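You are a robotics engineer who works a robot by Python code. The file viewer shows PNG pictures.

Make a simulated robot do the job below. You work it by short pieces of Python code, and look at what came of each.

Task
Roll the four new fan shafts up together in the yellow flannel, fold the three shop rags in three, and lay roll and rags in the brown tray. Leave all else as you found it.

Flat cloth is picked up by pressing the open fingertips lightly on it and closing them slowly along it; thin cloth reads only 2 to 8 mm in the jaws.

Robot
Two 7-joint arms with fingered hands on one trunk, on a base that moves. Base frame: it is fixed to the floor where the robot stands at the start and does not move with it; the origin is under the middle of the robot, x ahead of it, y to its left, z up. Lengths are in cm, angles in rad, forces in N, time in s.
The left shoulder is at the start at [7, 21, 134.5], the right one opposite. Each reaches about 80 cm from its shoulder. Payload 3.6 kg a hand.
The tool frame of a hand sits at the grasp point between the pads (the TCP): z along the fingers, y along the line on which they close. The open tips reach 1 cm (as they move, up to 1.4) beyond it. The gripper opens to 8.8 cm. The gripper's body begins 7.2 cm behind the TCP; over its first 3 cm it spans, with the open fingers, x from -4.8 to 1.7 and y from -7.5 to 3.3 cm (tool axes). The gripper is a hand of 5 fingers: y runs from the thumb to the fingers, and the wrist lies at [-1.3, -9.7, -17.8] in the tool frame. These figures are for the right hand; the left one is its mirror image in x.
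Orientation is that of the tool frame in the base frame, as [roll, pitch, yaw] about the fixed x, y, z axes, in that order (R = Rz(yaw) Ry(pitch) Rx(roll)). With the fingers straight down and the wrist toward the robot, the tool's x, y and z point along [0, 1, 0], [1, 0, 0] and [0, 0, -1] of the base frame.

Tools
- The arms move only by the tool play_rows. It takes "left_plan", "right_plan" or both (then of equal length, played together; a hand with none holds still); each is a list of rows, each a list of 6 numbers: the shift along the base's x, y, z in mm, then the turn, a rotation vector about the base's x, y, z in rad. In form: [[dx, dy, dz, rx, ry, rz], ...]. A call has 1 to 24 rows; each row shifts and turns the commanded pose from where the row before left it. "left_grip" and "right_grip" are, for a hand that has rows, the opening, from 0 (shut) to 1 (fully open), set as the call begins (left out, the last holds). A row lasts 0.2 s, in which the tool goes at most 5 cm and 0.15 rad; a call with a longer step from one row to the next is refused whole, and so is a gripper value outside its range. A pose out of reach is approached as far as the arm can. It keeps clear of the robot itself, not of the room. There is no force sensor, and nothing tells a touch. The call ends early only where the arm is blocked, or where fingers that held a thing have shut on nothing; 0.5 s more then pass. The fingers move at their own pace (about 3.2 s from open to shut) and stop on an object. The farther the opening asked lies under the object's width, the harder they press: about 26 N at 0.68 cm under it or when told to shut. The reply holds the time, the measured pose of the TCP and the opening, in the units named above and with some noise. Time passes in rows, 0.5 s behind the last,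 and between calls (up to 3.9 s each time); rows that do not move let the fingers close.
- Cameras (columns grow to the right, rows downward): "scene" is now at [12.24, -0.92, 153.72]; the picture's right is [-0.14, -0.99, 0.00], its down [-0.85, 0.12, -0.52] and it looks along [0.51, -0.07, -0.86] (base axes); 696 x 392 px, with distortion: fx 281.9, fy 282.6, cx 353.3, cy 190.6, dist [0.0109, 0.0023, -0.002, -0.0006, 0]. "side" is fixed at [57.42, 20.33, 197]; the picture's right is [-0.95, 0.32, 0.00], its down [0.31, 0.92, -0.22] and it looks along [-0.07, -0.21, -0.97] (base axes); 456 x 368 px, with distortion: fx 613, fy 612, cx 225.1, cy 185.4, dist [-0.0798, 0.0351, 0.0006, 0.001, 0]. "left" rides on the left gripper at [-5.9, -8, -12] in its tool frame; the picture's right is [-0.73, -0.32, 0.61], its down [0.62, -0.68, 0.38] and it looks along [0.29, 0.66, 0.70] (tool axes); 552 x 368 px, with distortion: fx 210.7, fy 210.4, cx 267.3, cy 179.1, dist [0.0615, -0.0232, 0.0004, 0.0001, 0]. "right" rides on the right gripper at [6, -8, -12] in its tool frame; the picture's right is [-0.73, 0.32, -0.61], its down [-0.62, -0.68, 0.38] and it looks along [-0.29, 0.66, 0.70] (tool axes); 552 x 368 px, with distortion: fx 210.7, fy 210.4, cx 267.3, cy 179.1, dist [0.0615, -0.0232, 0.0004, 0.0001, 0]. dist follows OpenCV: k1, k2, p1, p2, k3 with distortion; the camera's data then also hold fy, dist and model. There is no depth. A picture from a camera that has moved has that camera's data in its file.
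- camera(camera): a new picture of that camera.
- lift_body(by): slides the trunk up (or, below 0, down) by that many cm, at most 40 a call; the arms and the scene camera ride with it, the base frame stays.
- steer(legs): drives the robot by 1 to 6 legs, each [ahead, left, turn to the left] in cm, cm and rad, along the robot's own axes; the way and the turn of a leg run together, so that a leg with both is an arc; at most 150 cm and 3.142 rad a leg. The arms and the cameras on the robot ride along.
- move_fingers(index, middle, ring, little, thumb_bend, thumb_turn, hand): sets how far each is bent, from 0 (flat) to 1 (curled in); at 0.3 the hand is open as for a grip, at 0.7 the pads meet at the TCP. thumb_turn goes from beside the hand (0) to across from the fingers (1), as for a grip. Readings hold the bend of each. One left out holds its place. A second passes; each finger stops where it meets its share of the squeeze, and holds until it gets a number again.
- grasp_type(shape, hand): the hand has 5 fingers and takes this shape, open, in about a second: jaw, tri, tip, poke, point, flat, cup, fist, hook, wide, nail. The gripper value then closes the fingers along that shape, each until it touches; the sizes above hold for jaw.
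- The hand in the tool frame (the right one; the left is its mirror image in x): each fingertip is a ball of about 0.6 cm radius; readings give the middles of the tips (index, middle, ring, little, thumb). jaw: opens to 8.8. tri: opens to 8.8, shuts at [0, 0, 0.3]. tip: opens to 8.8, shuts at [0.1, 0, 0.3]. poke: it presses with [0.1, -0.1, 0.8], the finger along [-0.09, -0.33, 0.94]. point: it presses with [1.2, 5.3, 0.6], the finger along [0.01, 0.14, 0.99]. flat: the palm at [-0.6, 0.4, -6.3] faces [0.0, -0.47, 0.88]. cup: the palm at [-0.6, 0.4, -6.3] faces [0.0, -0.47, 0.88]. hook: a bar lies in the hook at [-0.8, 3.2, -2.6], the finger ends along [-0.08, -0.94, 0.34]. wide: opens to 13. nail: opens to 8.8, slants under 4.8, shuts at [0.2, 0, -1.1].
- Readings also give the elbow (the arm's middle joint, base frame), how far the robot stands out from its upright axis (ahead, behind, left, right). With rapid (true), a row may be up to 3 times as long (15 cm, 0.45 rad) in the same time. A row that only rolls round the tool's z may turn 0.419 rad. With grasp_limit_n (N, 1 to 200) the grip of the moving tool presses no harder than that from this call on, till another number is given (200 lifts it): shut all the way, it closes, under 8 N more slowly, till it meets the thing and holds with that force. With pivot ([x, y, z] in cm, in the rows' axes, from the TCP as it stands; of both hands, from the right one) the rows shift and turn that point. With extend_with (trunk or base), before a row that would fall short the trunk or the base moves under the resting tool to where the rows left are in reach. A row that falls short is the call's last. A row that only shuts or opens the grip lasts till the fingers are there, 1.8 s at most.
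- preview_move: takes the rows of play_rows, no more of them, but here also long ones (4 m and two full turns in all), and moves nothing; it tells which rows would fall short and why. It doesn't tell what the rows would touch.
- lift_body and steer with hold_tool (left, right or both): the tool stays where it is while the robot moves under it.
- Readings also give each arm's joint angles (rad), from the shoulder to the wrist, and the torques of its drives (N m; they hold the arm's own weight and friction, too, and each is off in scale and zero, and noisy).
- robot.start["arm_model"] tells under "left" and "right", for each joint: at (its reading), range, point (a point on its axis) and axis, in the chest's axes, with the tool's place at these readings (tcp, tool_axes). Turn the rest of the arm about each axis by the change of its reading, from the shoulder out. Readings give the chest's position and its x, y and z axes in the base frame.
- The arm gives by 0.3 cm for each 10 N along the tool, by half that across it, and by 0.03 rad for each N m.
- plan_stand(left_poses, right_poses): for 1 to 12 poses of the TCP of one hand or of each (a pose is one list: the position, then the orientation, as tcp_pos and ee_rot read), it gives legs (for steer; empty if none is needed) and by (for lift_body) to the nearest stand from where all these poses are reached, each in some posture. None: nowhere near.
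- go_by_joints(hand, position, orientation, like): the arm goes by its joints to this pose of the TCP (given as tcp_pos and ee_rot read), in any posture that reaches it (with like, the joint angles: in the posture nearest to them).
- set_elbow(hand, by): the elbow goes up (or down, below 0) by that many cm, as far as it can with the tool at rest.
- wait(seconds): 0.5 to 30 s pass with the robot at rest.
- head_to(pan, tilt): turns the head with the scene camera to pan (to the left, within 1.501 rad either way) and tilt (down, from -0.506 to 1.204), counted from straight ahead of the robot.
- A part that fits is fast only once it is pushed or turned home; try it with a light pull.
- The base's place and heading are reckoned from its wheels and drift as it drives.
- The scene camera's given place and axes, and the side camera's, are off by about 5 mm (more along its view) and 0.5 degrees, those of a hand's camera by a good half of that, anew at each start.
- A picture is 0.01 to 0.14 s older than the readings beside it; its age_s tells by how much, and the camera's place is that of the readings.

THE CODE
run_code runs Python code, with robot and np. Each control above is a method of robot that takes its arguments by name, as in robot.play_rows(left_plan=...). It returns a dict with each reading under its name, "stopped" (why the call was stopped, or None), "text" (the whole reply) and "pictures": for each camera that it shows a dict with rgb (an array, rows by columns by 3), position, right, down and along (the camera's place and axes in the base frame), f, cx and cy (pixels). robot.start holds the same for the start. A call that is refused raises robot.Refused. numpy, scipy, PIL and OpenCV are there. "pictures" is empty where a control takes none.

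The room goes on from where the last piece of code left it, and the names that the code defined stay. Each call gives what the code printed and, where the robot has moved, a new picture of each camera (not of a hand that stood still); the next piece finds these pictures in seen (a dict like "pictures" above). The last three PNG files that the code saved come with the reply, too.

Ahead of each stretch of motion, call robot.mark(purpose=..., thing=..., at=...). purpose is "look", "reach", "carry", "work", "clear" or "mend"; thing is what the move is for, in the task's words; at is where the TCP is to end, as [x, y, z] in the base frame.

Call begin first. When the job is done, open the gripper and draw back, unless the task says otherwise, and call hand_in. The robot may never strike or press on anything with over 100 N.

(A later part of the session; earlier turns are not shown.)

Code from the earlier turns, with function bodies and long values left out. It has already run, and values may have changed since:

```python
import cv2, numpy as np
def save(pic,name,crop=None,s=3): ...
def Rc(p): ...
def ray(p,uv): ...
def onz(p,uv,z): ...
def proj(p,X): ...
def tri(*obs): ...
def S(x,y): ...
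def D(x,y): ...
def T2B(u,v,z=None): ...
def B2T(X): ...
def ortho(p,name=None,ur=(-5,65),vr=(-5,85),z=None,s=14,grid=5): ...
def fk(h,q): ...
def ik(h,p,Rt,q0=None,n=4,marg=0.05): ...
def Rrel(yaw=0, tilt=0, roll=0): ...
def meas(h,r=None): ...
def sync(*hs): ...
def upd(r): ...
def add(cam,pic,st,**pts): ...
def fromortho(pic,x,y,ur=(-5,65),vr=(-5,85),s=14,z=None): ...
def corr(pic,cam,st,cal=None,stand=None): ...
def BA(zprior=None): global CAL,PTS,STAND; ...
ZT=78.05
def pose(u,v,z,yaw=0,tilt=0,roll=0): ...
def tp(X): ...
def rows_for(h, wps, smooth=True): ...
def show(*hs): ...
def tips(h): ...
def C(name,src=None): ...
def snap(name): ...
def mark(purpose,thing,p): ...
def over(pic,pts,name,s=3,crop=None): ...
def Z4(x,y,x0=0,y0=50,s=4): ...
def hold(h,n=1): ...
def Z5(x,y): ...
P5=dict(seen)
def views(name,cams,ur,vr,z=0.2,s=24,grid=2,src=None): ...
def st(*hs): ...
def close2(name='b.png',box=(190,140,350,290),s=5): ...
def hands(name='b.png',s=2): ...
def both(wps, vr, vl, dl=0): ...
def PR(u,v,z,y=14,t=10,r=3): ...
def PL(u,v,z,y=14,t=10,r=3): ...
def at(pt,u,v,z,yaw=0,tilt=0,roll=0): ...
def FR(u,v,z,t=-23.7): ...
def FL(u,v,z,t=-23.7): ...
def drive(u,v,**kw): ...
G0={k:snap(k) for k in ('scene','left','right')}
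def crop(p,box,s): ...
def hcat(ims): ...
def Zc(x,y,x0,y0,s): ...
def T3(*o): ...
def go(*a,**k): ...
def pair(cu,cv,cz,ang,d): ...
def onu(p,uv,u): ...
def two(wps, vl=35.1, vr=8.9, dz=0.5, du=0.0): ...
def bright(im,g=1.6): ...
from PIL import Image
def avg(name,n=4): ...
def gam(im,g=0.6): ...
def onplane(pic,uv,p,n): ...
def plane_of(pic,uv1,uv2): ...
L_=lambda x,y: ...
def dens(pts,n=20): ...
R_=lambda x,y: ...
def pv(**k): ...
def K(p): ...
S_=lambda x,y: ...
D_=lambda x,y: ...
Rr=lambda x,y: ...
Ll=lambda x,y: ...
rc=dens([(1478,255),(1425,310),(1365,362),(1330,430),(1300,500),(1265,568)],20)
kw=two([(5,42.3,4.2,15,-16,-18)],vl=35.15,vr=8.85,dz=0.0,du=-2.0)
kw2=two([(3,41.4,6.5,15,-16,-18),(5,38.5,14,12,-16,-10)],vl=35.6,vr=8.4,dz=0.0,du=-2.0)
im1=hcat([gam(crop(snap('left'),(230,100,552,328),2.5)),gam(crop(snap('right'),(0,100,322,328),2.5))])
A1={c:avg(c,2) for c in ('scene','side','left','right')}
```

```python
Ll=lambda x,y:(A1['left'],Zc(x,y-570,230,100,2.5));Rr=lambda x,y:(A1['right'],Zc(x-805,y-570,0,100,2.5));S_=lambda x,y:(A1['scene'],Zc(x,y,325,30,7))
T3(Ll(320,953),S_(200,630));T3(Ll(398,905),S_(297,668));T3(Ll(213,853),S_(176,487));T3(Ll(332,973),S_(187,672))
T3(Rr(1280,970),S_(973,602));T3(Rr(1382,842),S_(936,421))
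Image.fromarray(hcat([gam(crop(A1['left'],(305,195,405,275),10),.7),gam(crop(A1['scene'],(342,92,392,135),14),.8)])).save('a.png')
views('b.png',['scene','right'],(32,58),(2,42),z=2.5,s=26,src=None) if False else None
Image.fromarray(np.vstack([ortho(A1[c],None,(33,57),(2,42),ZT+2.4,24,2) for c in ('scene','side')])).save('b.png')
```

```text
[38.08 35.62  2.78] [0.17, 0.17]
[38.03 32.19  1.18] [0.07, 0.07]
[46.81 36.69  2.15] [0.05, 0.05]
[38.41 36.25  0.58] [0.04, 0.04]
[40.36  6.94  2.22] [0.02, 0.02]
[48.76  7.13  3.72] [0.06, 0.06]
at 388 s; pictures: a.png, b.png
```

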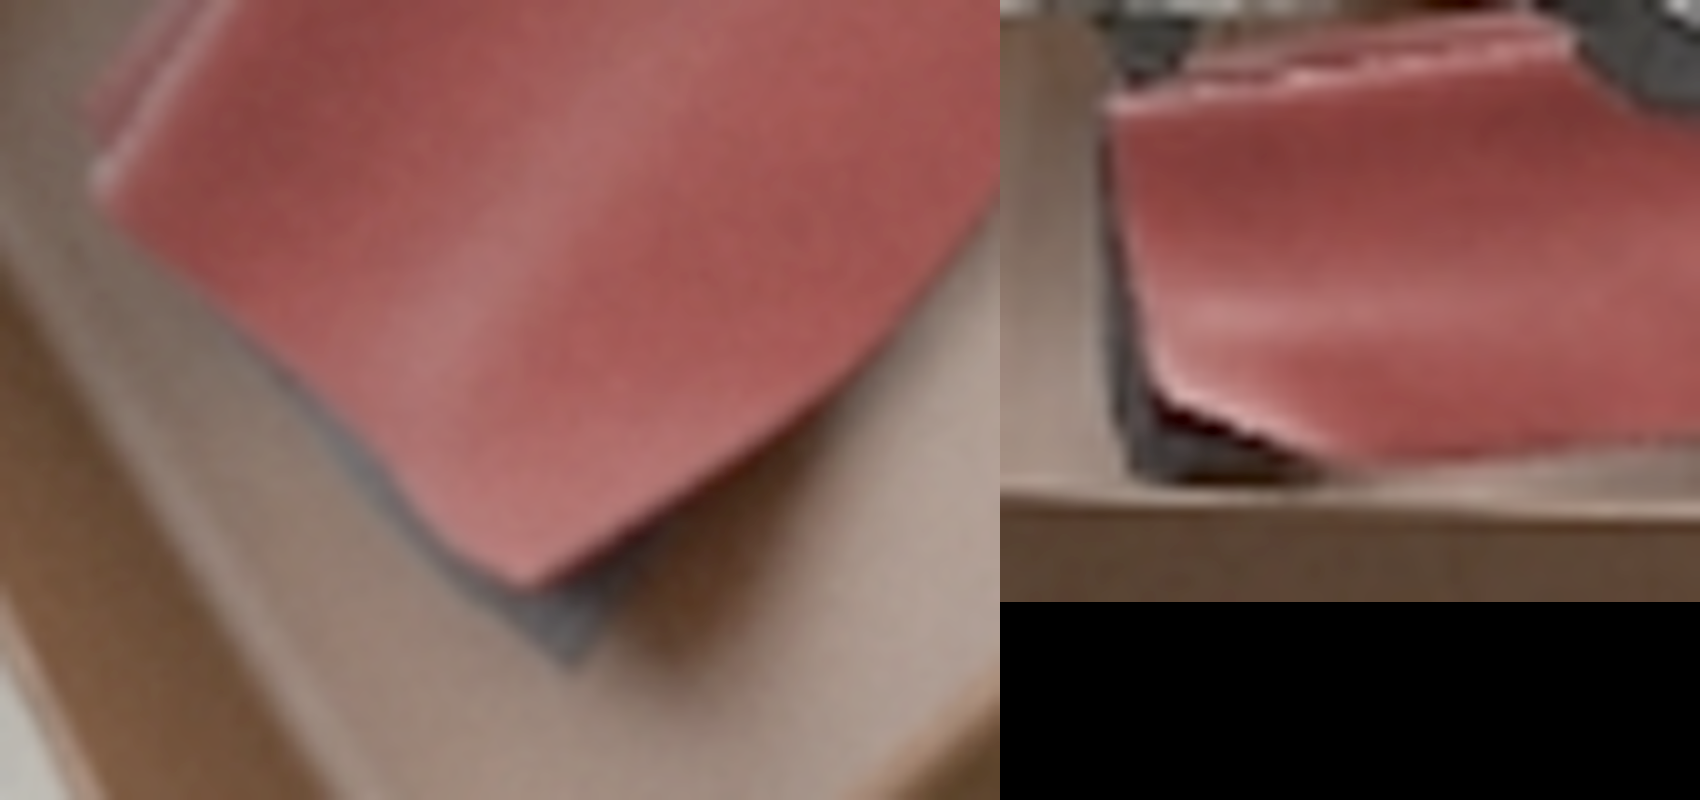

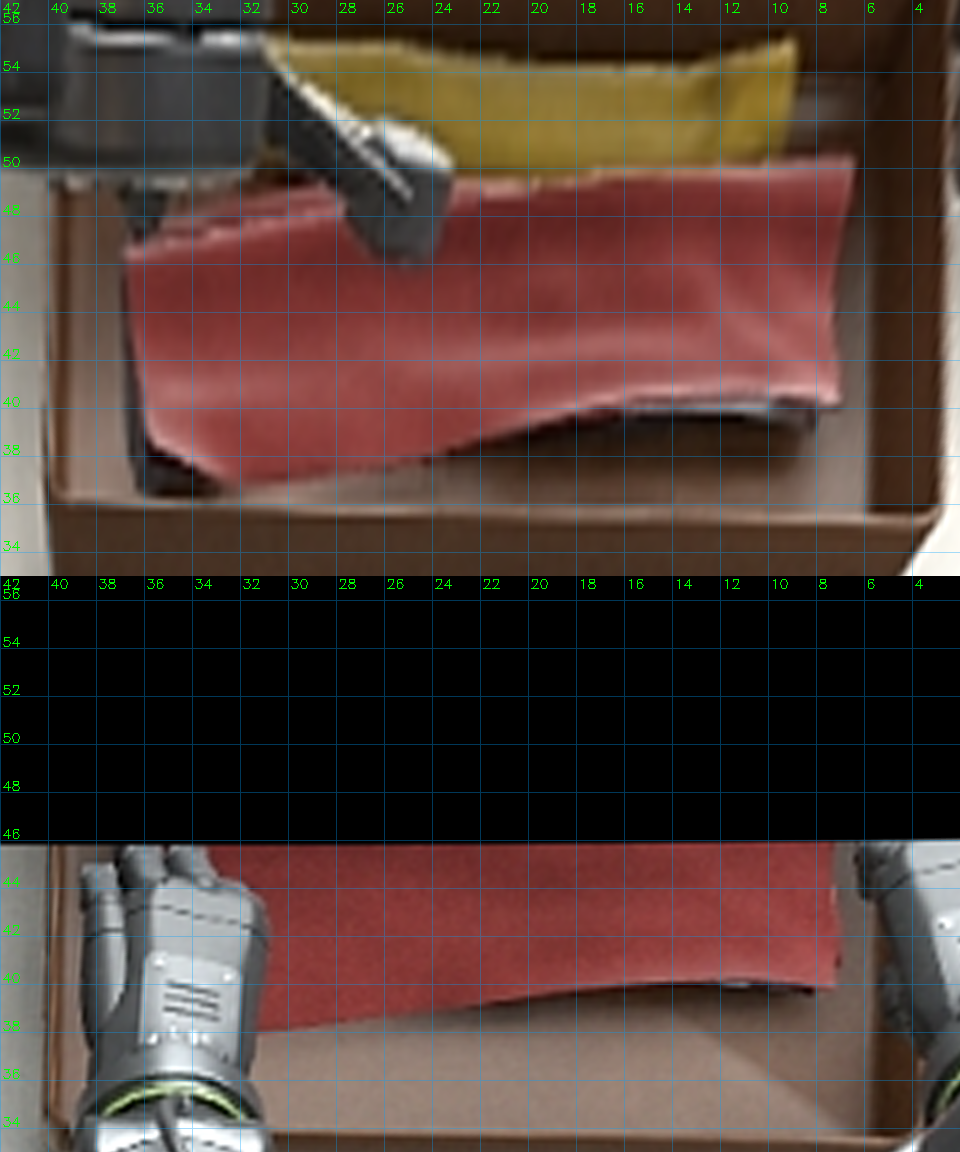

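```python
PS=avg('scene',6)
Image.fromarray(gam(crop(PS,(188,72,288,134),14),.55)).save('a.png')
print(G0.keys())
def showp(p,s=6,m=8):
    pts=np.array([proj(p,T2B(u,v,ZT+z))[0] for u in (37,59) for v in (56,80) for z in (0,5)])
    H,W=p['rgb'].shape[:2]
    x0,y0=np.clip(pts.min(0),0,[W-2,H-2]).astype(int);x1,y1=np.clip(pts.max(0),0,[W,H]).astype(int)
    s=min(1300/(x1-x0),900/(y1-y0));s=int(s);print((x0,y0,x1,y1),s,tp(p['position']))
    return gam(crop(p,(x0,y0,x1,y1),s),.55)
Image.fromarray(showp(G0['left'])).save('b.png')
Image.fromarray(showp(corr(P5['scene'],'scene',1))).save('c.png')
```

```text
dict_keys(['scene', 'left', 'right'])
(np.int64(160), np.int64(113), np.int64(269), np.int64(256)) 6 [11.05 44.97 24.06]
(np.int64(214), np.int64(121), np.int64(301), np.int64(181)) 14 [-15.05  37.02  76.21]
at 388 s; pictures: a.png, b.png, c.png
```

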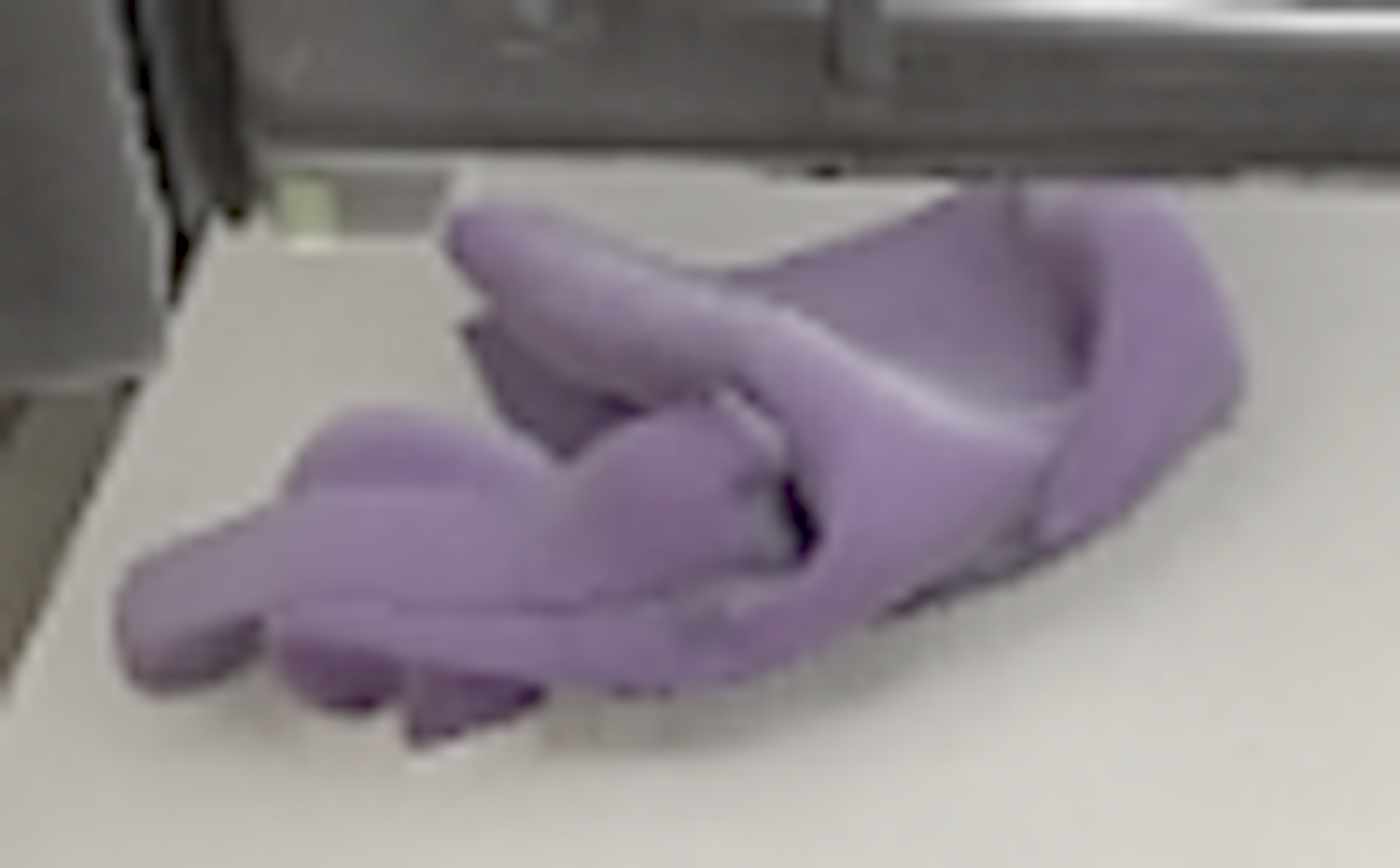

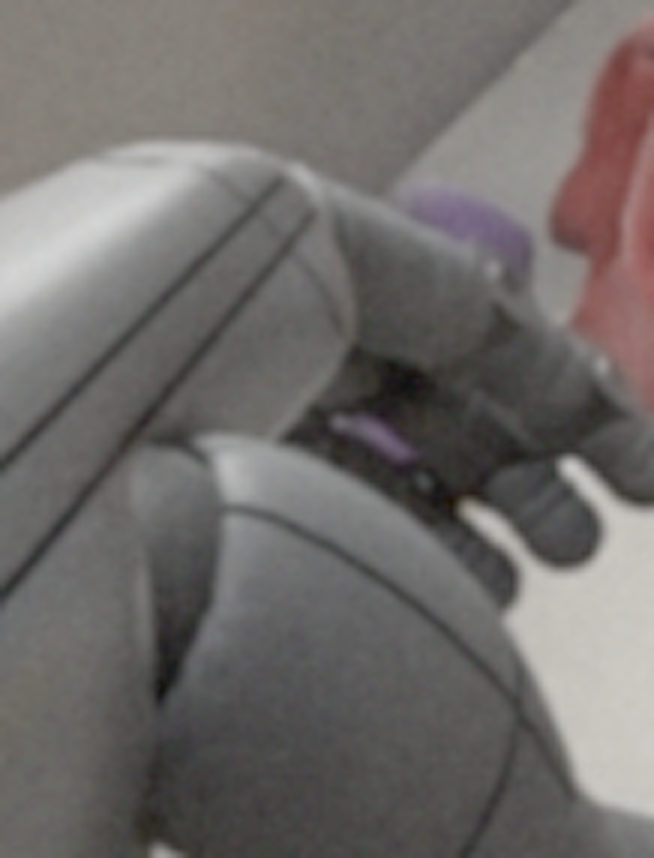

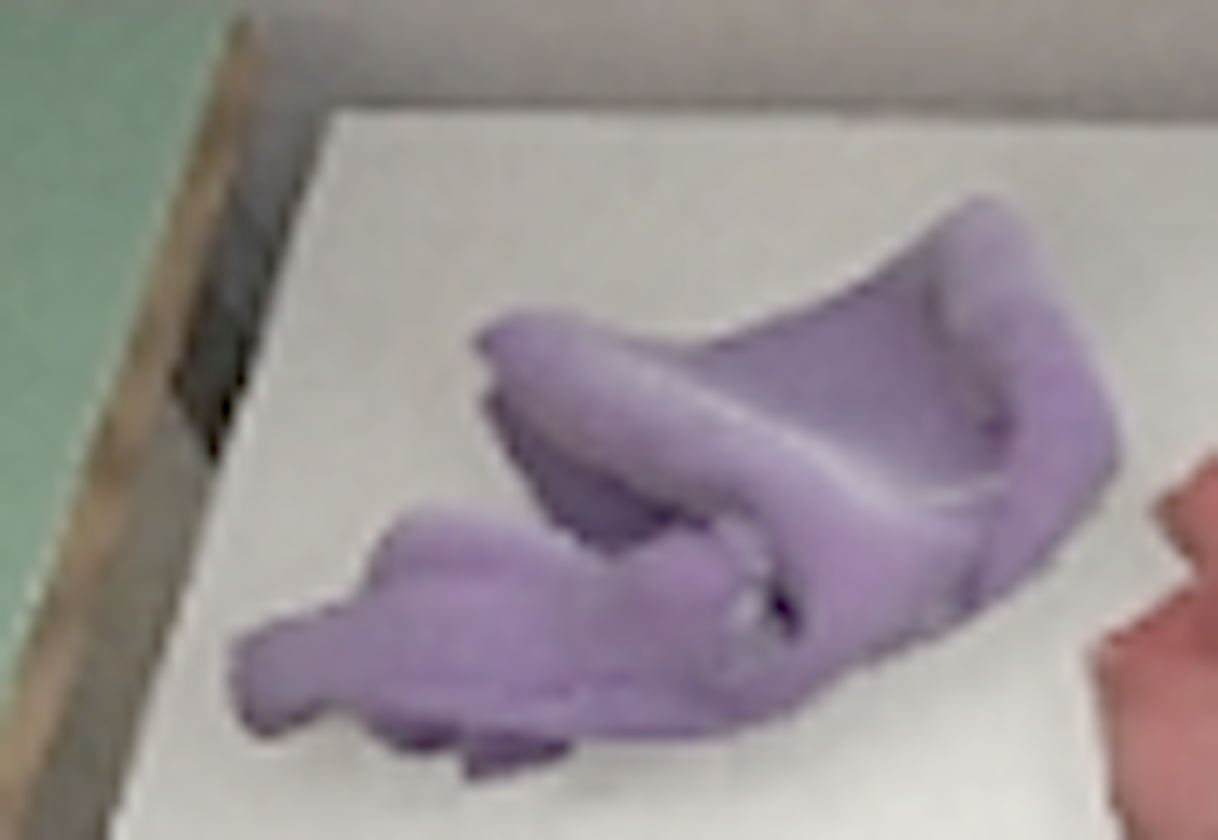

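```python
S_=lambda x,y:(PS,Zc(x,y,188,72,14));P5s=corr(P5['scene'],'scene',1);Q_=lambda x,y:(P5s,Zc(x,y,214,121,14))
pts={}
for n,a_,b_ in [('near corner',(418,748),(470,782)),('nc right',(545,697),(572,748)),('nc left',(408,690),(462,745)),('farleft corner',(460,328),(480,403)),('hump',(445,235),(472,340)),('left end',(115,600),(230,670)),('hole',(797,520),(780,610)),('right',(1248,385),(1122,455)),('top c',(1040,540),(965,600)),('lobe',(360,712),(430,753))]:
    print(n,end=' ');pts[n]=T3(S_(*a_),Q_(*b_));print('   on table',tp(onz(*S_(*a_),ZT+0.2)))
def camat(h,p):
    pic=dict(A1[h]);m=meas(h);Rm=m[1];dR=p[1]@Rm.T
    pic['position']=p[0]+dR@(np.array(A1[h]['position'])-m[0])
    for k in ('right','down','along'): pic[k]=dR@np.array(A1[h][k])
    return pic
for ps in [(34,74,11,-10,-20,0),(36,76,10,0,-20,0),(38,76,9,10,-15,0),(36,72,10,-10,-20,0)]:
    pic=camat('left',PL(*ps));print(ps,tp(pic['position']),{n:proj(pic,T2B(x[0],x[1],ZT+x[2]))[0].round().tolist() for n,x in pts.items()})
```

```text
near corner [38.95 71.73 -0.09] [0.14, 0.14]
   on table [38.73 71.42  0.2 ]
nc right [39.19 69.03  0.97] [0.17, 0.17]
   on table [40.09 69.37  0.2 ]
nc left [39.14 71.5   1.16] [0.19, 0.19]
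   on table [40.24 71.99  0.2 ]
farleft corner [50.12 73.53  0.44] [0.17, 0.17]
   on table [50.5  73.54  0.2 ]
hump [50.46 73.15  2.38] [0.2, 0.2]
   on table [53.36 74.56  0.2 ]
left end [40.81 77.09  1.76] [0.16, 0.16]
   on table [42.59 78.18  0.2 ]
hole [41.5  64.03  3.22] [0.12, 0.12]
   on table [44.96 65.6   0.2 ]
right [48.33 57.31  0.67] [0.15, 0.15]
   on table [48.96 57.35  0.2 ]
top c [43.62 60.54  0.89] [0.11, 0.11]
   on table [44.45 60.76  0.2 ]
lobe [39.35 72.63  0.45] [0.08, 0.08]
   on table [39.66 72.74  0.2 ]
(34, 74, 11, -10, -20, 0) [23.81 66.09 19.66] {'near corner': [358.0, 230.0], 'nc right': [377.0, 212.0], 'nc left': [353.0, 222.0], 'farleft corner': [322.0, 174.0], 'hump': [316.0, 164.0], 'left end': [305.0, 228.0], 'hole': [408.0, 157.0], 'right': [451.0, 103.0], 'top c': [444.0, 140.0], 'lobe': [347.0, 228.0]}
(36, 76, 10, 0, -20, 0) [24.59 69.98 18.66] {'near corner': [371.0, 229.0], 'nc right': [389.0, 206.0], 'nc left': [365.0, 220.0], 'farleft corner': [318.0, 179.0], 'hump': [311.0, 168.0], 'left end': [311.0, 236.0], 'hole': [414.0, 144.0], 'right': [437.0, 96.0], 'top c': [442.0, 128.0], 'lobe': [358.0, 229.0]}
(38, 76, 9, 10, -15, 0) [26.51 71.91 18.62] {'near corner': [365.0, 228.0], 'nc right': [381.0, 201.0], 'nc left': [359.0, 219.0], 'farleft corner': [299.0, 184.0], 'hump': [291.0, 173.0], 'left end': [304.0, 244.0], 'hole': [395.0, 137.0], 'right': [402.0, 93.0], 'top c': [414.0, 120.0], 'lobe': [352.0, 229.0]}
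(36, 72, 10, -10, -20, 0) [25.81 64.09 18.66] {'near corner': [341.0, 249.0], 'nc right': [360.0, 231.0], 'nc left': [336.0, 241.0], 'farleft corner': [309.0, 186.0], 'hump': [303.0, 175.0], 'left end': [288.0, 245.0], 'hole': [391.0, 174.0], 'right': [438.0, 116.0], 'top c': [430.0, 156.0], 'lobe': [330.0, 246.0]}
at 388 s; pictures: none, as the robot has not moved
```

```python
pl=PL(35.5,73.5,8.5,0,-20,0)
Lw=[(7,PL(34,56,14,6,-18,-5)),(7,pl)]
assert 'every row' in pv(left=Lw)[0]
mark('reach','purple shop rag',pl)
r=go(left=Lw,lg=4.0)
A1={c:avg(c,4) for c in ('scene','left')}
Image.fromarray(gam(crop(A1['left'],(260,60,500,290),5),.6)).save('a.png')
```

```text
left tcp [35.55 73.53  8.44] err [ 0.05  0.03 -0.06] rot [ 0.1  0.1 -0.2] open 3.85 elbow [-5. 84. 33.]
at 393 s; pictures: scene, left, side, a.png
```

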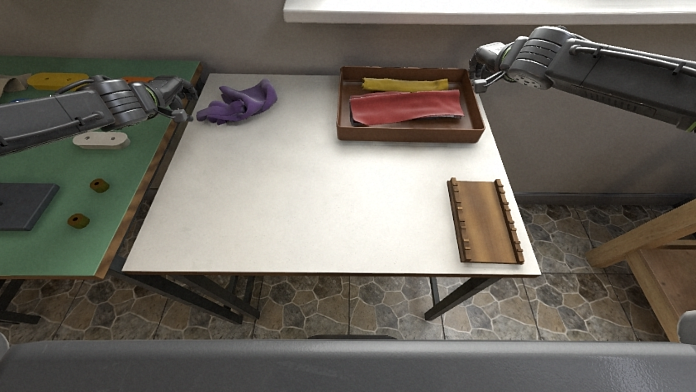

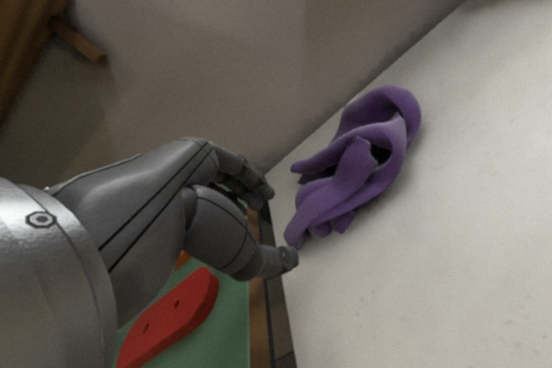

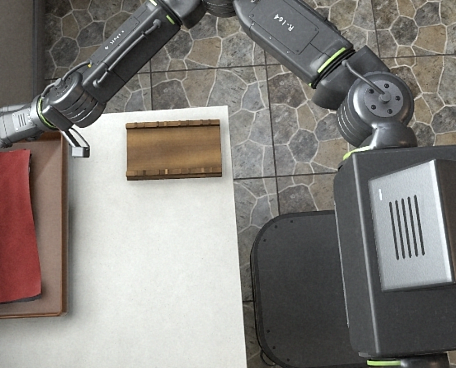

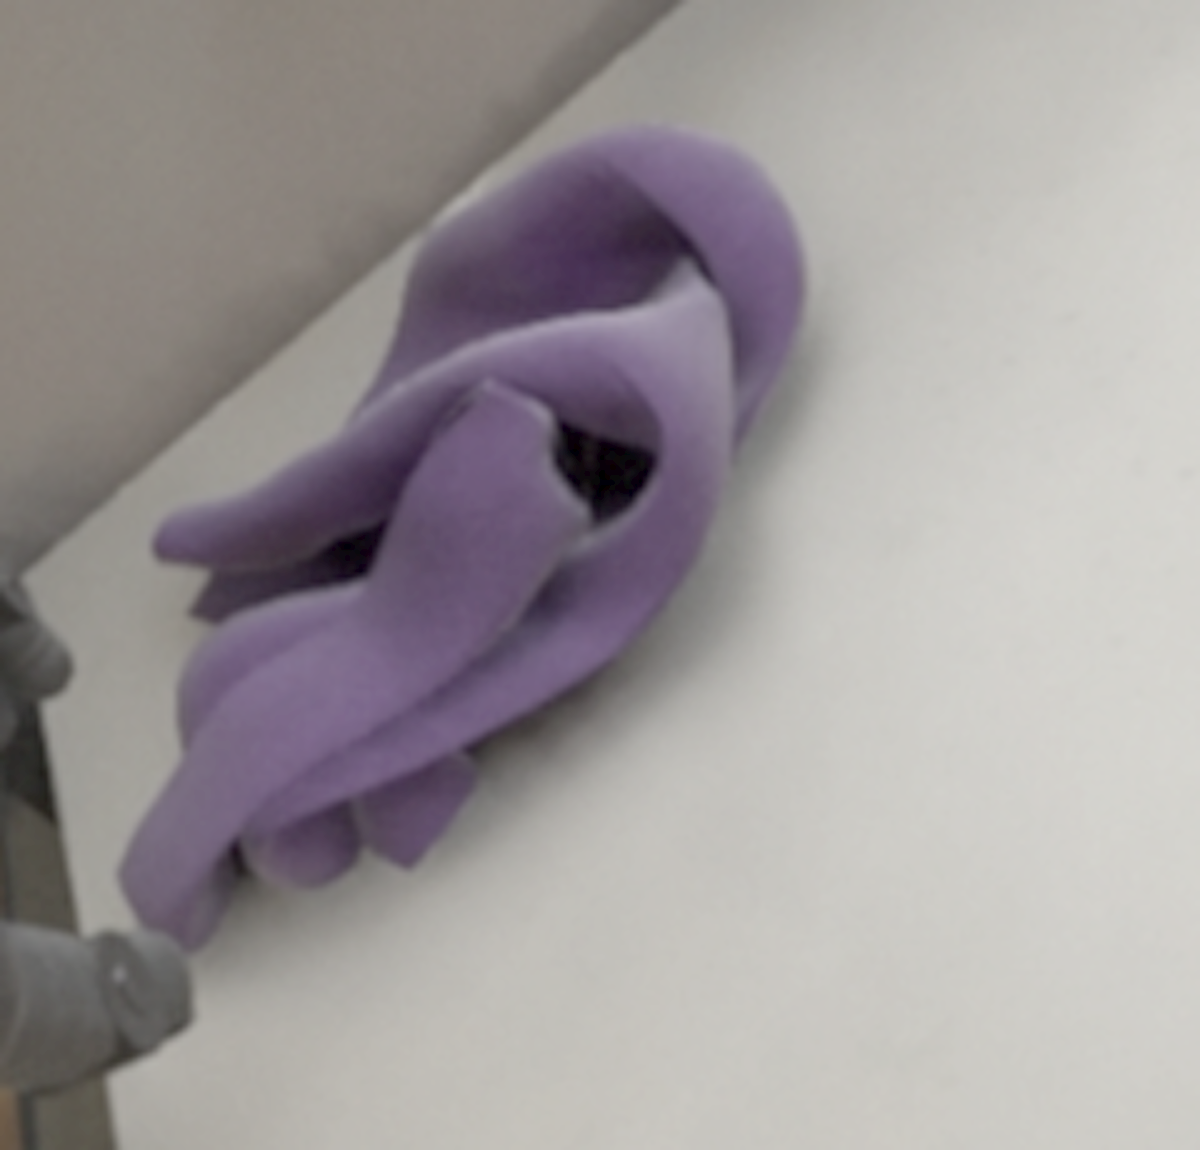

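```python
A1={c:avg(c,10) for c in ('scene','left')}
def virt(p,target,fov_cm,N=1100,up=None):
    o=np.array(p['position']);t=T2B(target[0],target[1],ZT+target[2]);a=t-o;D=np.linalg.norm(a);a/=D
    r_=np.cross(a,[0,0,1.]);r_/=np.linalg.norm(r_);d_=np.cross(a,r_)
    M=int(N*.7);xs=(np.arange(N)-N/2)*fov_cm/N;ys=(np.arange(M)-M/2)*fov_cm/N
    X=t+xs[None,:,None]*r_+ys[:,None,None]*d_
    uv=proj(p,X.reshape(-1,3)).reshape(M,N,2).astype(np.float32)
    im=cv2.remap(np.ascontiguousarray(p['rgb']),uv[...,0],uv[...,1],cv2.INTER_LANCZOS4)
    f=lambda x,y:(p,tuple(float(q) for q in proj(p,t+(x-N/2)*fov_cm/N*r_+(y-M/2)*fov_cm/N*d_)[0]))
    return im,f
def enh(im):
    x=im.astype(np.float32);x=x+0.8*(x-cv2.GaussianBlur(x,(0,0),9));return np.clip((np.clip(x,0,255)/150.)**.8*255,0,255).astype(np.uint8)
im,Lv=virt(A1['left'],(43,68,2.5),24,1500);Image.fromarray(enh(im)).save('a.png')
im,Sv=virt(A1['scene'],(43,68,2.5),24,1500);Image.fromarray(enh(im)).save('b.png')
```

```text
at 393 s; pictures: a.png, b.png
```

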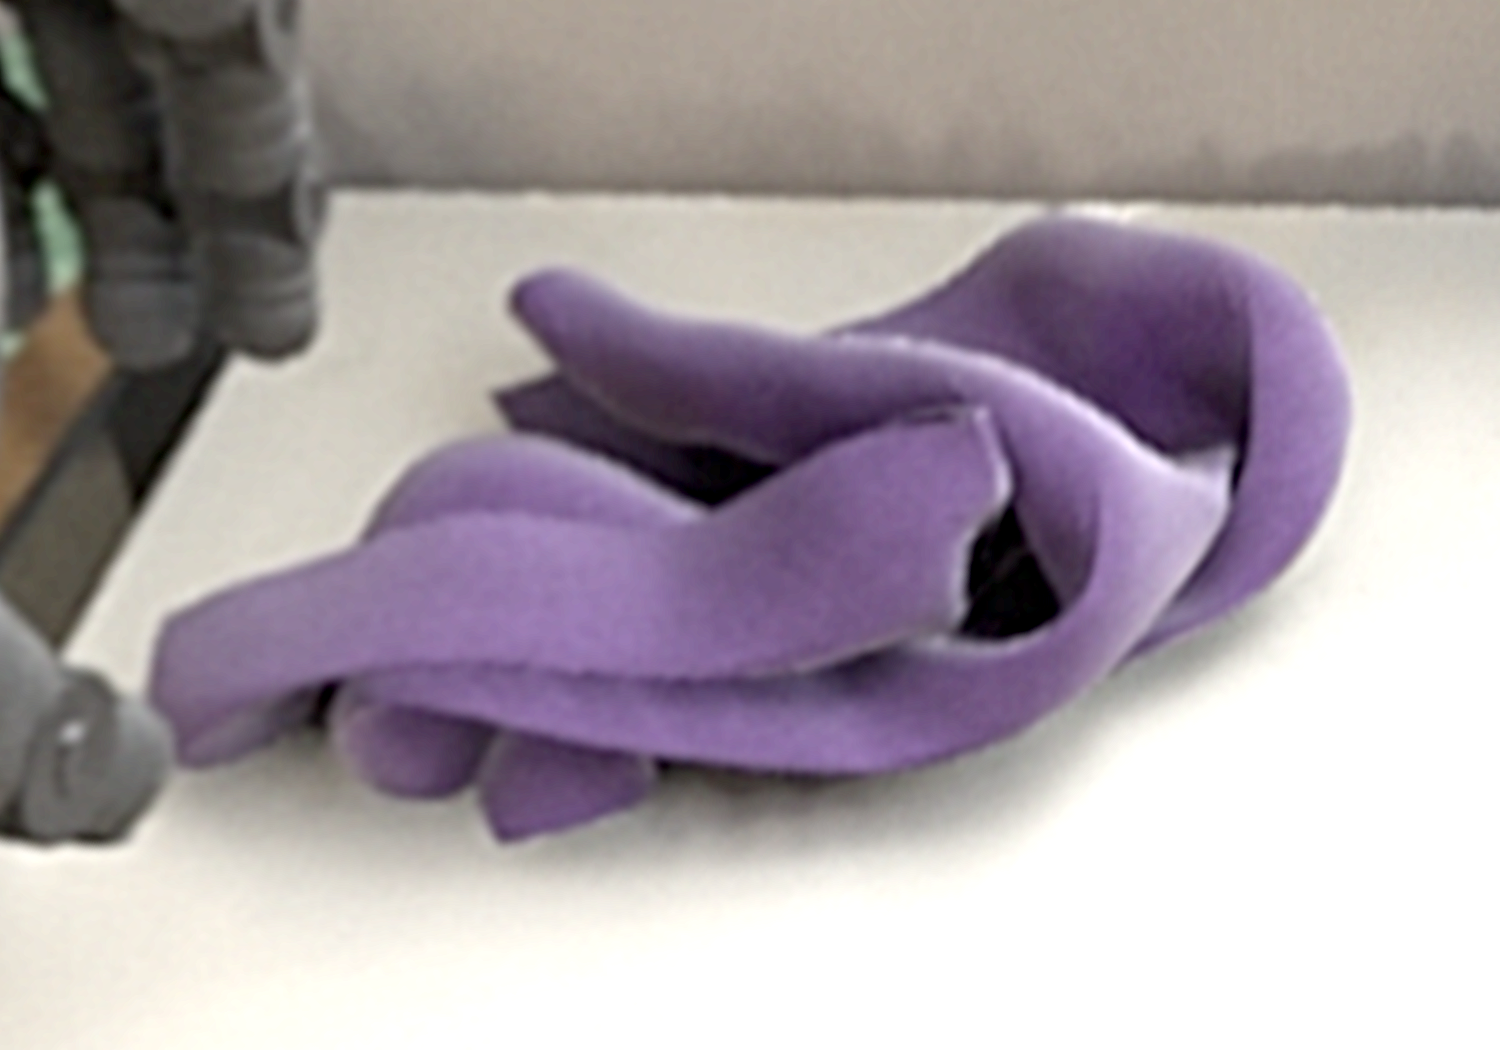

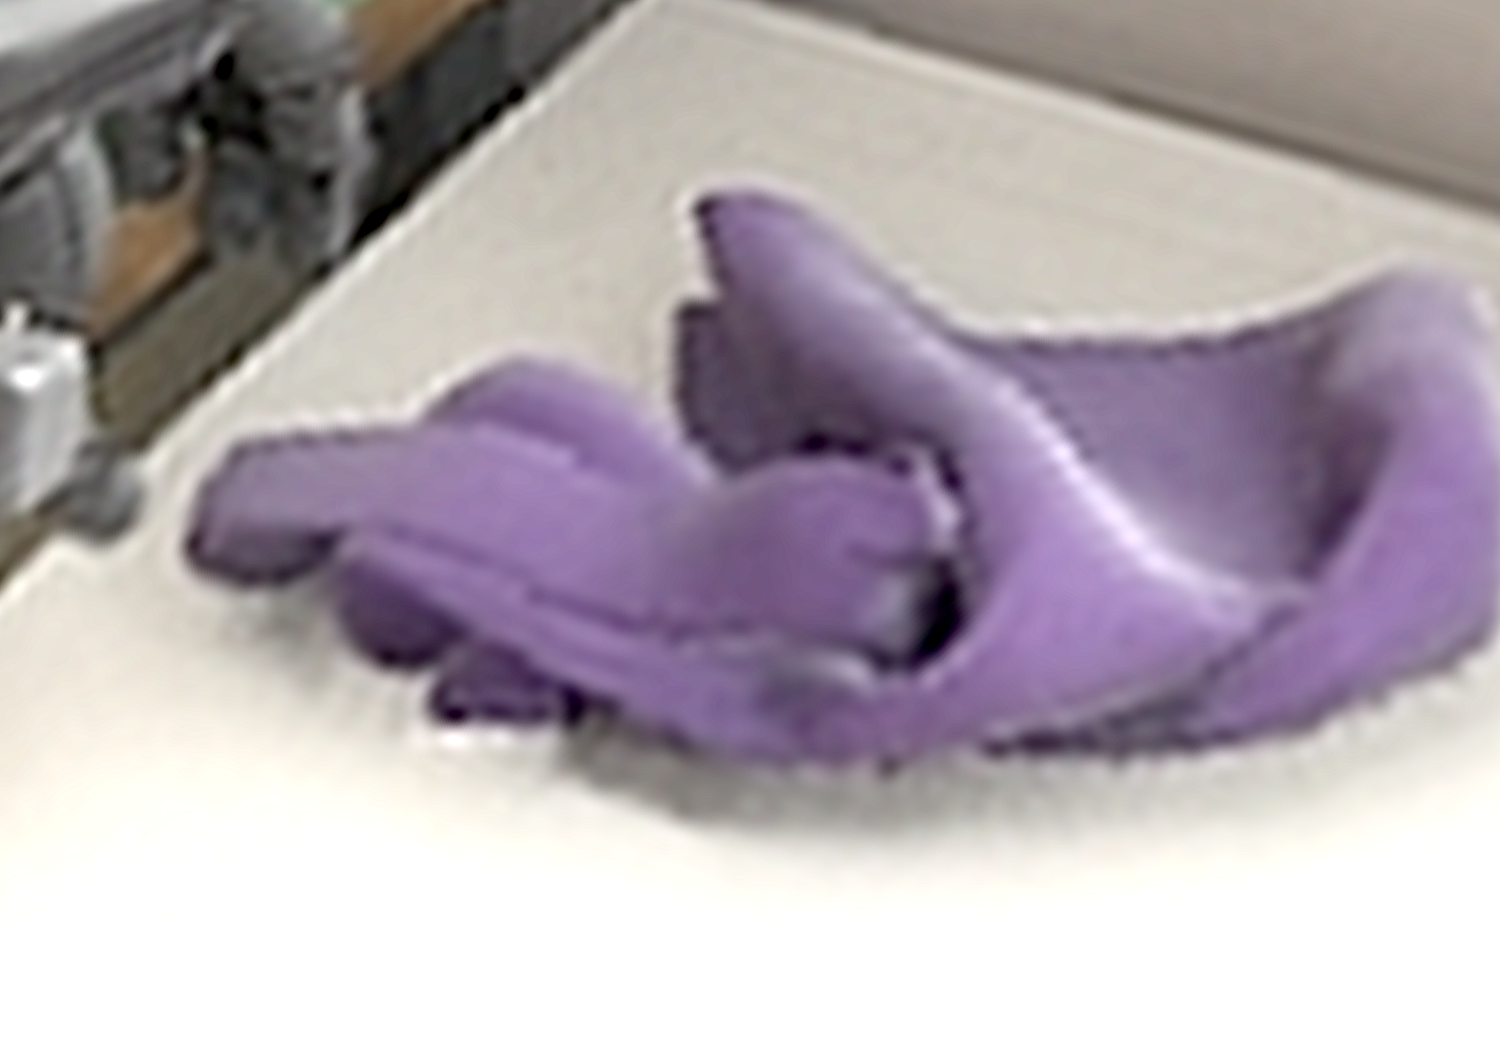

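```python
def match(fa,ca,fb,pb):
    ca=dens(ca,25)
    for s in pb:
        res=[tri(fa(*q),fb(*s)) for q in ca];i=int(np.argmin([r[1][0] for r in res]));print(s,ca[i].round(),tp(res[i][0]),res[i][1])
T3(Lv(985,408),Sv(925,455));T3(Lv(1005,490),Sv(955,530));T3(Lv(960,550),Sv(890,570));T3(Lv(955,620),Sv(900,650))
print('top edge');match(Sv,[(600,480),(700,490),(760,468),(830,455),(925,455)],Lv,[(705,518),(770,478),(830,445),(900,422),(950,410)])
print('ridge');match(Sv,[(760,190),(900,300),(1000,385),(1070,470),(1150,555),(1250,600)],Lv,[(650,310),(800,335),(900,345),(1000,370),(1080,415),(1160,465)])
print('near seam');match(Sv,[(350,525),(520,590),(690,635),(780,640),(900,655)],Lv,[(450,665),(650,678),(780,668),(900,640)])
print('left end');T3(Lv(165,618),Sv(235,445));T3(Lv(510,845),Sv(432,712));T3(Lv(492,392),Sv(678,310))
print(tp(A1['left']['position']))
```

```text
[42.38 64.62  5.35] [0.14, 0.14]
[42.52 64.16  3.88] [0.21, 0.21]
[41.68 64.86  3.4 ] [0.22, 0.22]
[41.89 64.77  1.76] [0.17, 0.17]
top edge
(705, 518) [600. 480.] [39.12 68.49  5.7 ] [0.08, 0.08]
(770, 478) [726. 480.] [41.64 67.68  4.42] [0.0, 0.0]
(830, 445) [774. 465.] [41.62 66.83  5.02] [0.0, 0.0]
(900, 422) [799. 461.] [40.78 65.94  5.99] [0.0, 0.0]
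(950, 410) [802. 460.] [39.88 65.41  6.79] [0.0, 0.0]
ridge
(650, 310) [861. 269.] [51.14 70.26  1.77] [0.01, 0.01]
(800, 335) [956. 348.] [48.69 67.19  2.67] [0.01, 0.01]
(900, 345) [1006.  392.] [46.97 65.45  3.49] [0.01, 0.01]
(1000, 370) [1050.  446.] [45.43 63.9   3.96] [0.01, 0.01]
(1080, 415) [1112.  514.] [44.95 62.57  3.4 ] [0.0, 0.0]
(1160, 465) [1250.  600.] [46.3  60.67  1.46] [0.0, 0.0]
near seam
(450, 665) [350. 525.] [36.24 71.16  5.8 ] [0.08, 0.08]
(650, 678) [350. 525.] [32.27 68.48  9.46] [0.1, 0.1]
(780, 668) [493. 580.] [34.43 67.51  7.47] [0.02, 0.02]
(900, 640) [719. 637.] [38.31 65.97  4.31] [0.0, 0.0]
left end
[42.81 77.84  0.6 ] [0.09, 0.09]
[38.16 71.22  0.66] [0.19, 0.19]
[50.69 73.65  0.01] [0.0, 0.0]
[24.12 67.54 17.1 ]
at 393 s; pictures: none, as the robot has not moved
```

```python
for y,t,rr in [(0,-15,-30),(0,-20,-40),(-10,-20,-45),(10,-15,-40),(0,-10,-50)]:
    pg=PL(42.2,65.65,4.2,y,t,rr);zt=pg[1][:,2];pre=(pg[0]-zt*4.5+np.array([0,0,.8]),pg[1])
    print((y,t,rr),pv(left=[(8,pre),(4,pg)]),tp(pre[0]))
    pic=camat('left',pre);print('   cam',tp(pic['position']),proj(pic,T2B(42.38,64.62,ZT+5.35)).round())
```

```text
(0, -15, -30) ['every row is in reach'] [41.19 63.4   8.76]
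   cam [31.77 52.17 13.92] [[304. 225.]]
(0, -20, -40) ['every row is in reach'] [41.02 62.76  8.24]
   cam [31.89 50.41 10.61] [[302. 225.]]
(-10, -20, -45) ['every row is in reach'] [41.68 62.33  7.99]
   cam [35.27 48.24  9.33] [[302. 227.]]
(10, -15, -40) ['every row is in reach'] [40.82 62.96  8.33]
   cam [29.92 52.34 11.49] [[302. 224.]]
Traceback (most recent call last):
  File "code146", line 3, in <module>
    print((y,t,rr),pv(left=[(8,pre),(4,pg)]),tp(pre[0]))
                   ~~^^^^^^^^^^^^^^^^^^^^^^^
  File "code126", line 8, in pv
    r=go(preview=True,**k)
  File "code67", line 4, in go
    r=_go(*a,**k)
  File "code9", line 38, in go
    if not kw.get('rapid'): assert m<=50 and mr<=.15,(h,m,mr)
                                   ^^^^^^^^^^^^^^^^^
AssertionError: ('left', np.float64(21.491611926416237), np.float64(0.1520469636791595))
at 393 s; pictures: scene, side
```

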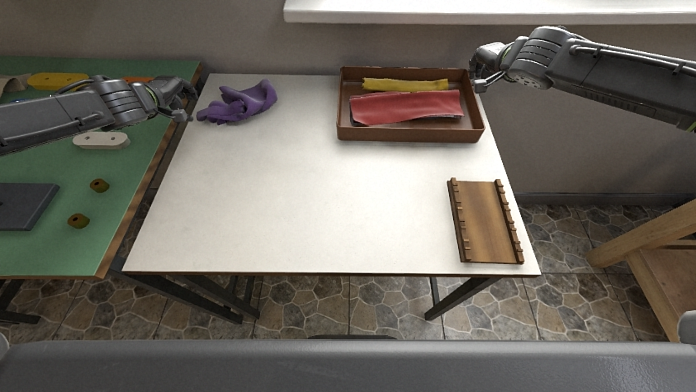

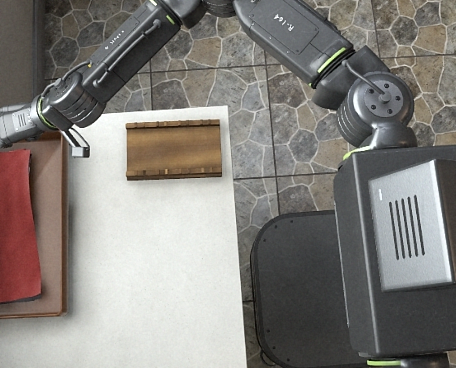

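```python
pg=PL(42.2,65.65,4.2,0,-14,-40);zt=pg[1][:,2];pre=(pg[0]-zt*4.5+np.array([0,0,.8]),pg[1])
A0=A1;Lv0=Lv
mark('reach','purple shop rag',pg)
r=go(left=[(8,pre)],lg=2.8)
A1={c:avg(c,8) for c in ('scene','left')}
im,Lv=virt(A1['left'],(42.5,65,4),16,1500);Image.fromarray(enh(im)).save('a.png')
st('left')
```

```text
left tcp [41.36 62.68  8.26] err [-0.01 -0.07 -0.08] rot [-0.1  0.2  0.1] open 2.84 elbow [ 8. 69. 33.]
left tips [[43.49, 62.47, 8.28], [43.11, 63.61, 9.14], [42.94, 64.41, 10.12], [42.82, 64.68, 11.76], [39.31, 62.76, 7.63]] tq [14.42, 0.0, 4.84, -1.05, -0.6, -0.07, -0.05]
at 395 s; pictures: scene, left, side, a.png
```

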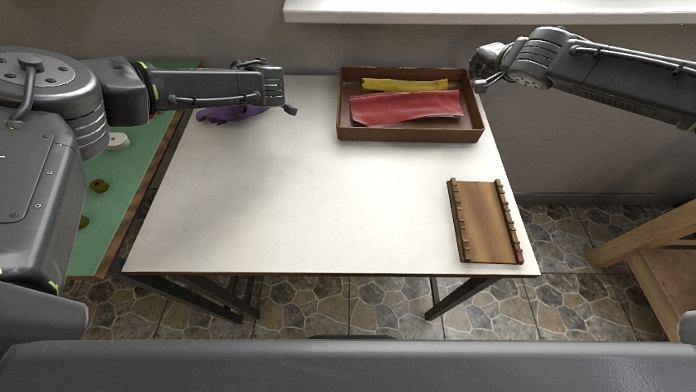

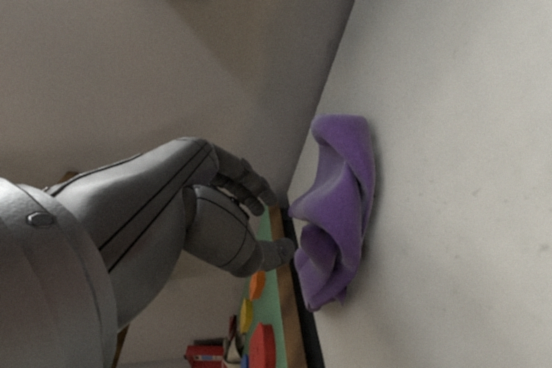

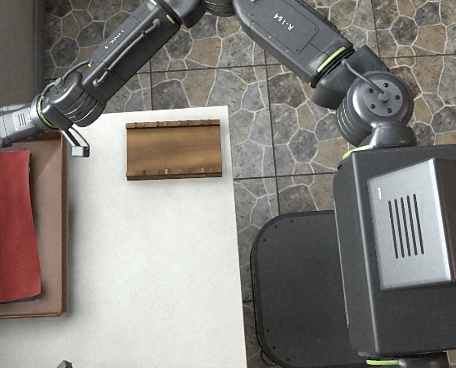

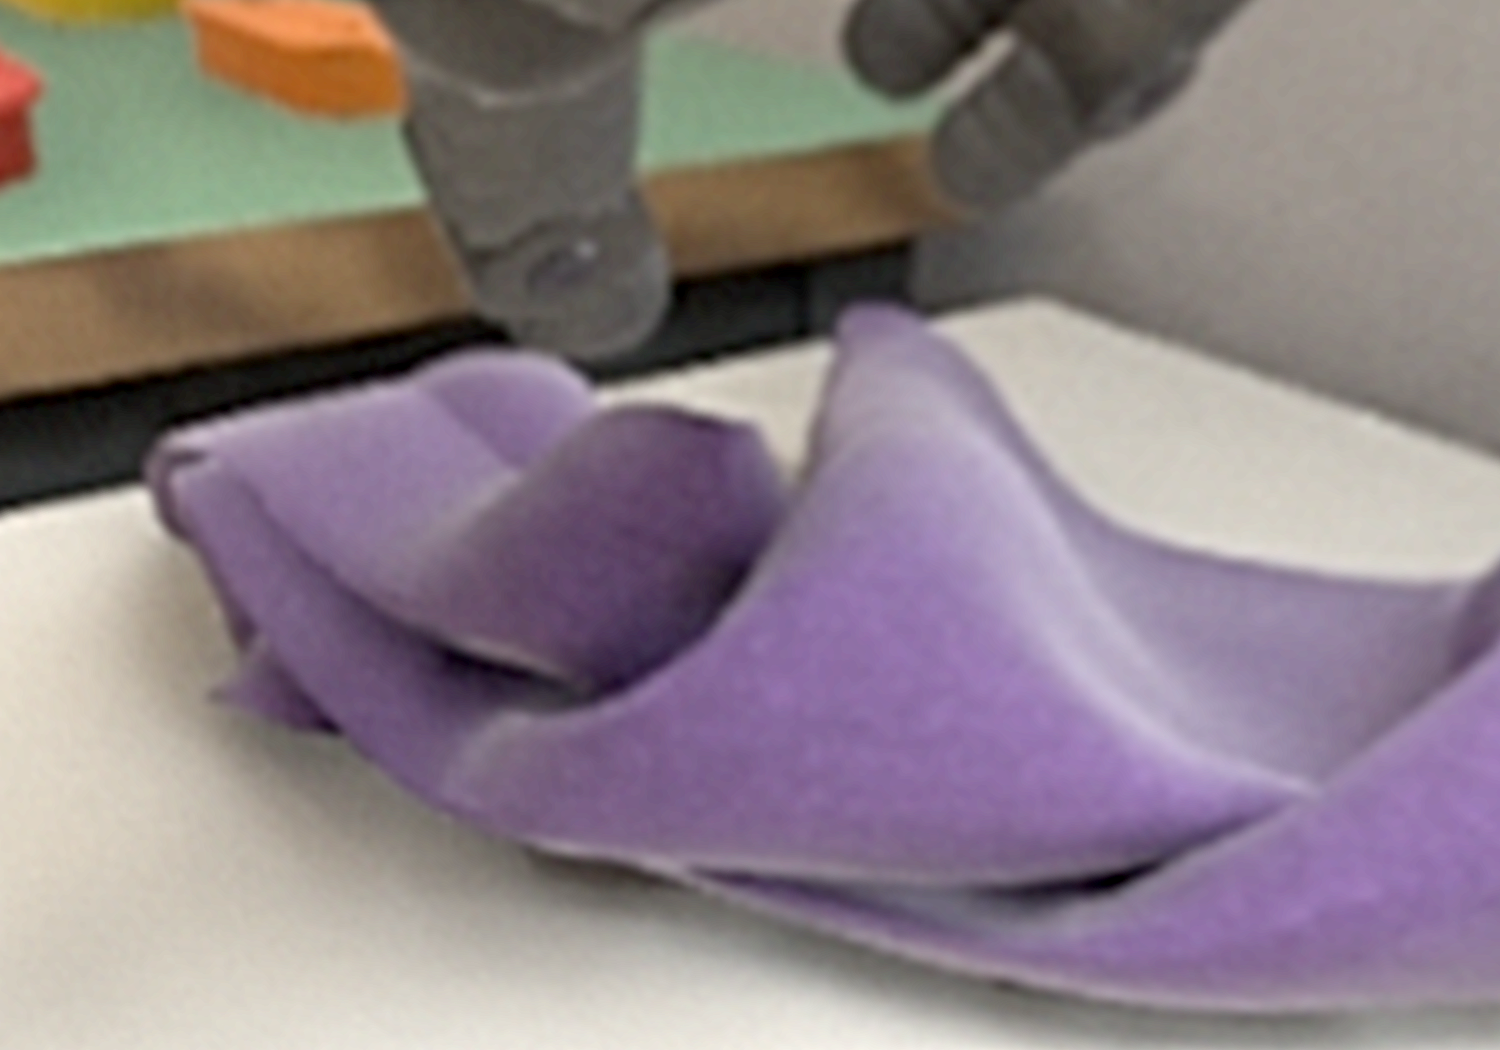

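```python
print('tip');T3(Lv0(510,845),Lv(207,697))
T3(Lv0(650,785),Lv(335,732));T3(Lv0(480,780),Lv(262,645))
print('kink');T3(Lv0(985,408),Lv(740,428))
print('overhang edge');match(Lv0,[(350,690),(450,712),(560,740),(700,765),(850,772),(1000,735),(1100,670)],Lv,[(200,520),(262,632),(335,725),(400,780),(460,812),(540,848)])
print('seam');match(Lv0,[(230,700),(340,680),(450,665),(650,678),(780,668),(900,640)],Lv,[(230,475),(300,560),(420,640),(540,672)])
im,Lw0=virt(A0['left'],(39.5,73,1),12,900);im2,Lw1=virt(A1['left'],(39.5,73,1),12,900)
Image.fromarray(np.vstack([enh(im),enh(im2)])).save('a.png')
```

```text
tip
[38.29 71.36  0.29] [0.05, 0.05]
[39.29 69.4   0.43] [0.01, 0.01]
[39.28 71.93  0.54] [0.02, 0.02]
kink
[42.12 64.61  5.32] [0.03, 0.03]
overhang edge
(200, 520) [450. 712.] [38.72 72.03  2.48] [0.0, 0.0]
(262, 632) [622. 751.] [38.61 69.69  1.88] [0.0, 0.0]
(335, 725) [760. 768.] [38.71 67.75  1.48] [0.0, 0.0]
(400, 780) [814. 770.] [39.12 66.98  1.02] [0.0, 0.0]
(460, 812) [796. 769.] [39.91 67.22  0.18] [0.0, 0.0]
(540, 848) [742. 767.] [41.35 68.09 -1.33] [0.0, 0.0]
seam
(230, 475) [432. 667.] [39.24 72.33  2.86] [0.03, 0.03]
(300, 560) [655. 678.] [39.01 69.2   2.91] [0.0, 0.0]
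(420, 640) [723. 672.] [40.08 68.32  1.97] [0.04, 0.04]
(540, 672) [318. 684.] [45.9  76.85 -3.98] [0.0, 0.0]
at 395 s; pictures: a.png
```

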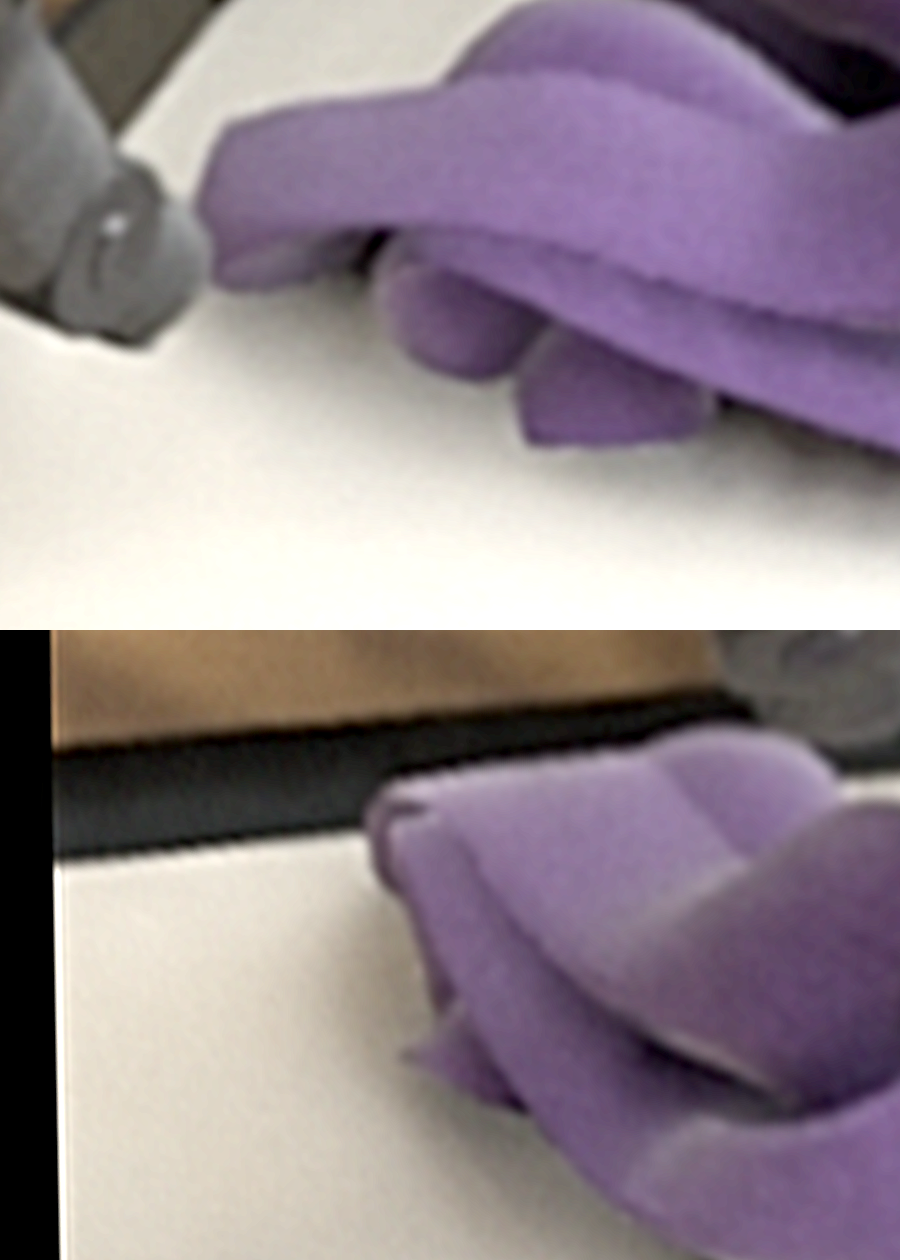

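```python
pg=PL(42.2,66.0,4.35,0,-14,-38)
mark('reach','purple shop rag',pg)
r=go(left=[(5,pg)],lg=3.3)
im1=gam(crop(snap('left'),(220,120,400,320),4),.55)
r=go(left=hold('left',7),lg=0,grasp_limit_n=7)
im2=gam(crop(snap('left'),(220,120,400,320),4),.55)
Image.fromarray(hcat([im1,im2])).save('a.png');st('left')
```

```text
left tcp [42.23 66.07  4.29] err [ 0.03  0.07 -0.06] rot [0.2 0.1 0.3] open 3.31 elbow [ 7. 69. 31.]
left tcp [42.21 66.06  4.28] err [ 0.01  0.06 -0.07] rot [0.1 0.1 0.2] open 0.0 elbow [ 7. 69. 31.]
left tips [[42.62, 65.86, 3.67], [41.98, 66.96, 4.54], [41.79, 67.89, 5.62], [41.43, 68.21, 7.2], [41.46, 66.25, 3.98]] tq [14.28, -0.25, 4.69, -1.69, -0.54, -0.15, 0.03]
at 400 s; pictures: scene, left, side, a.png
```

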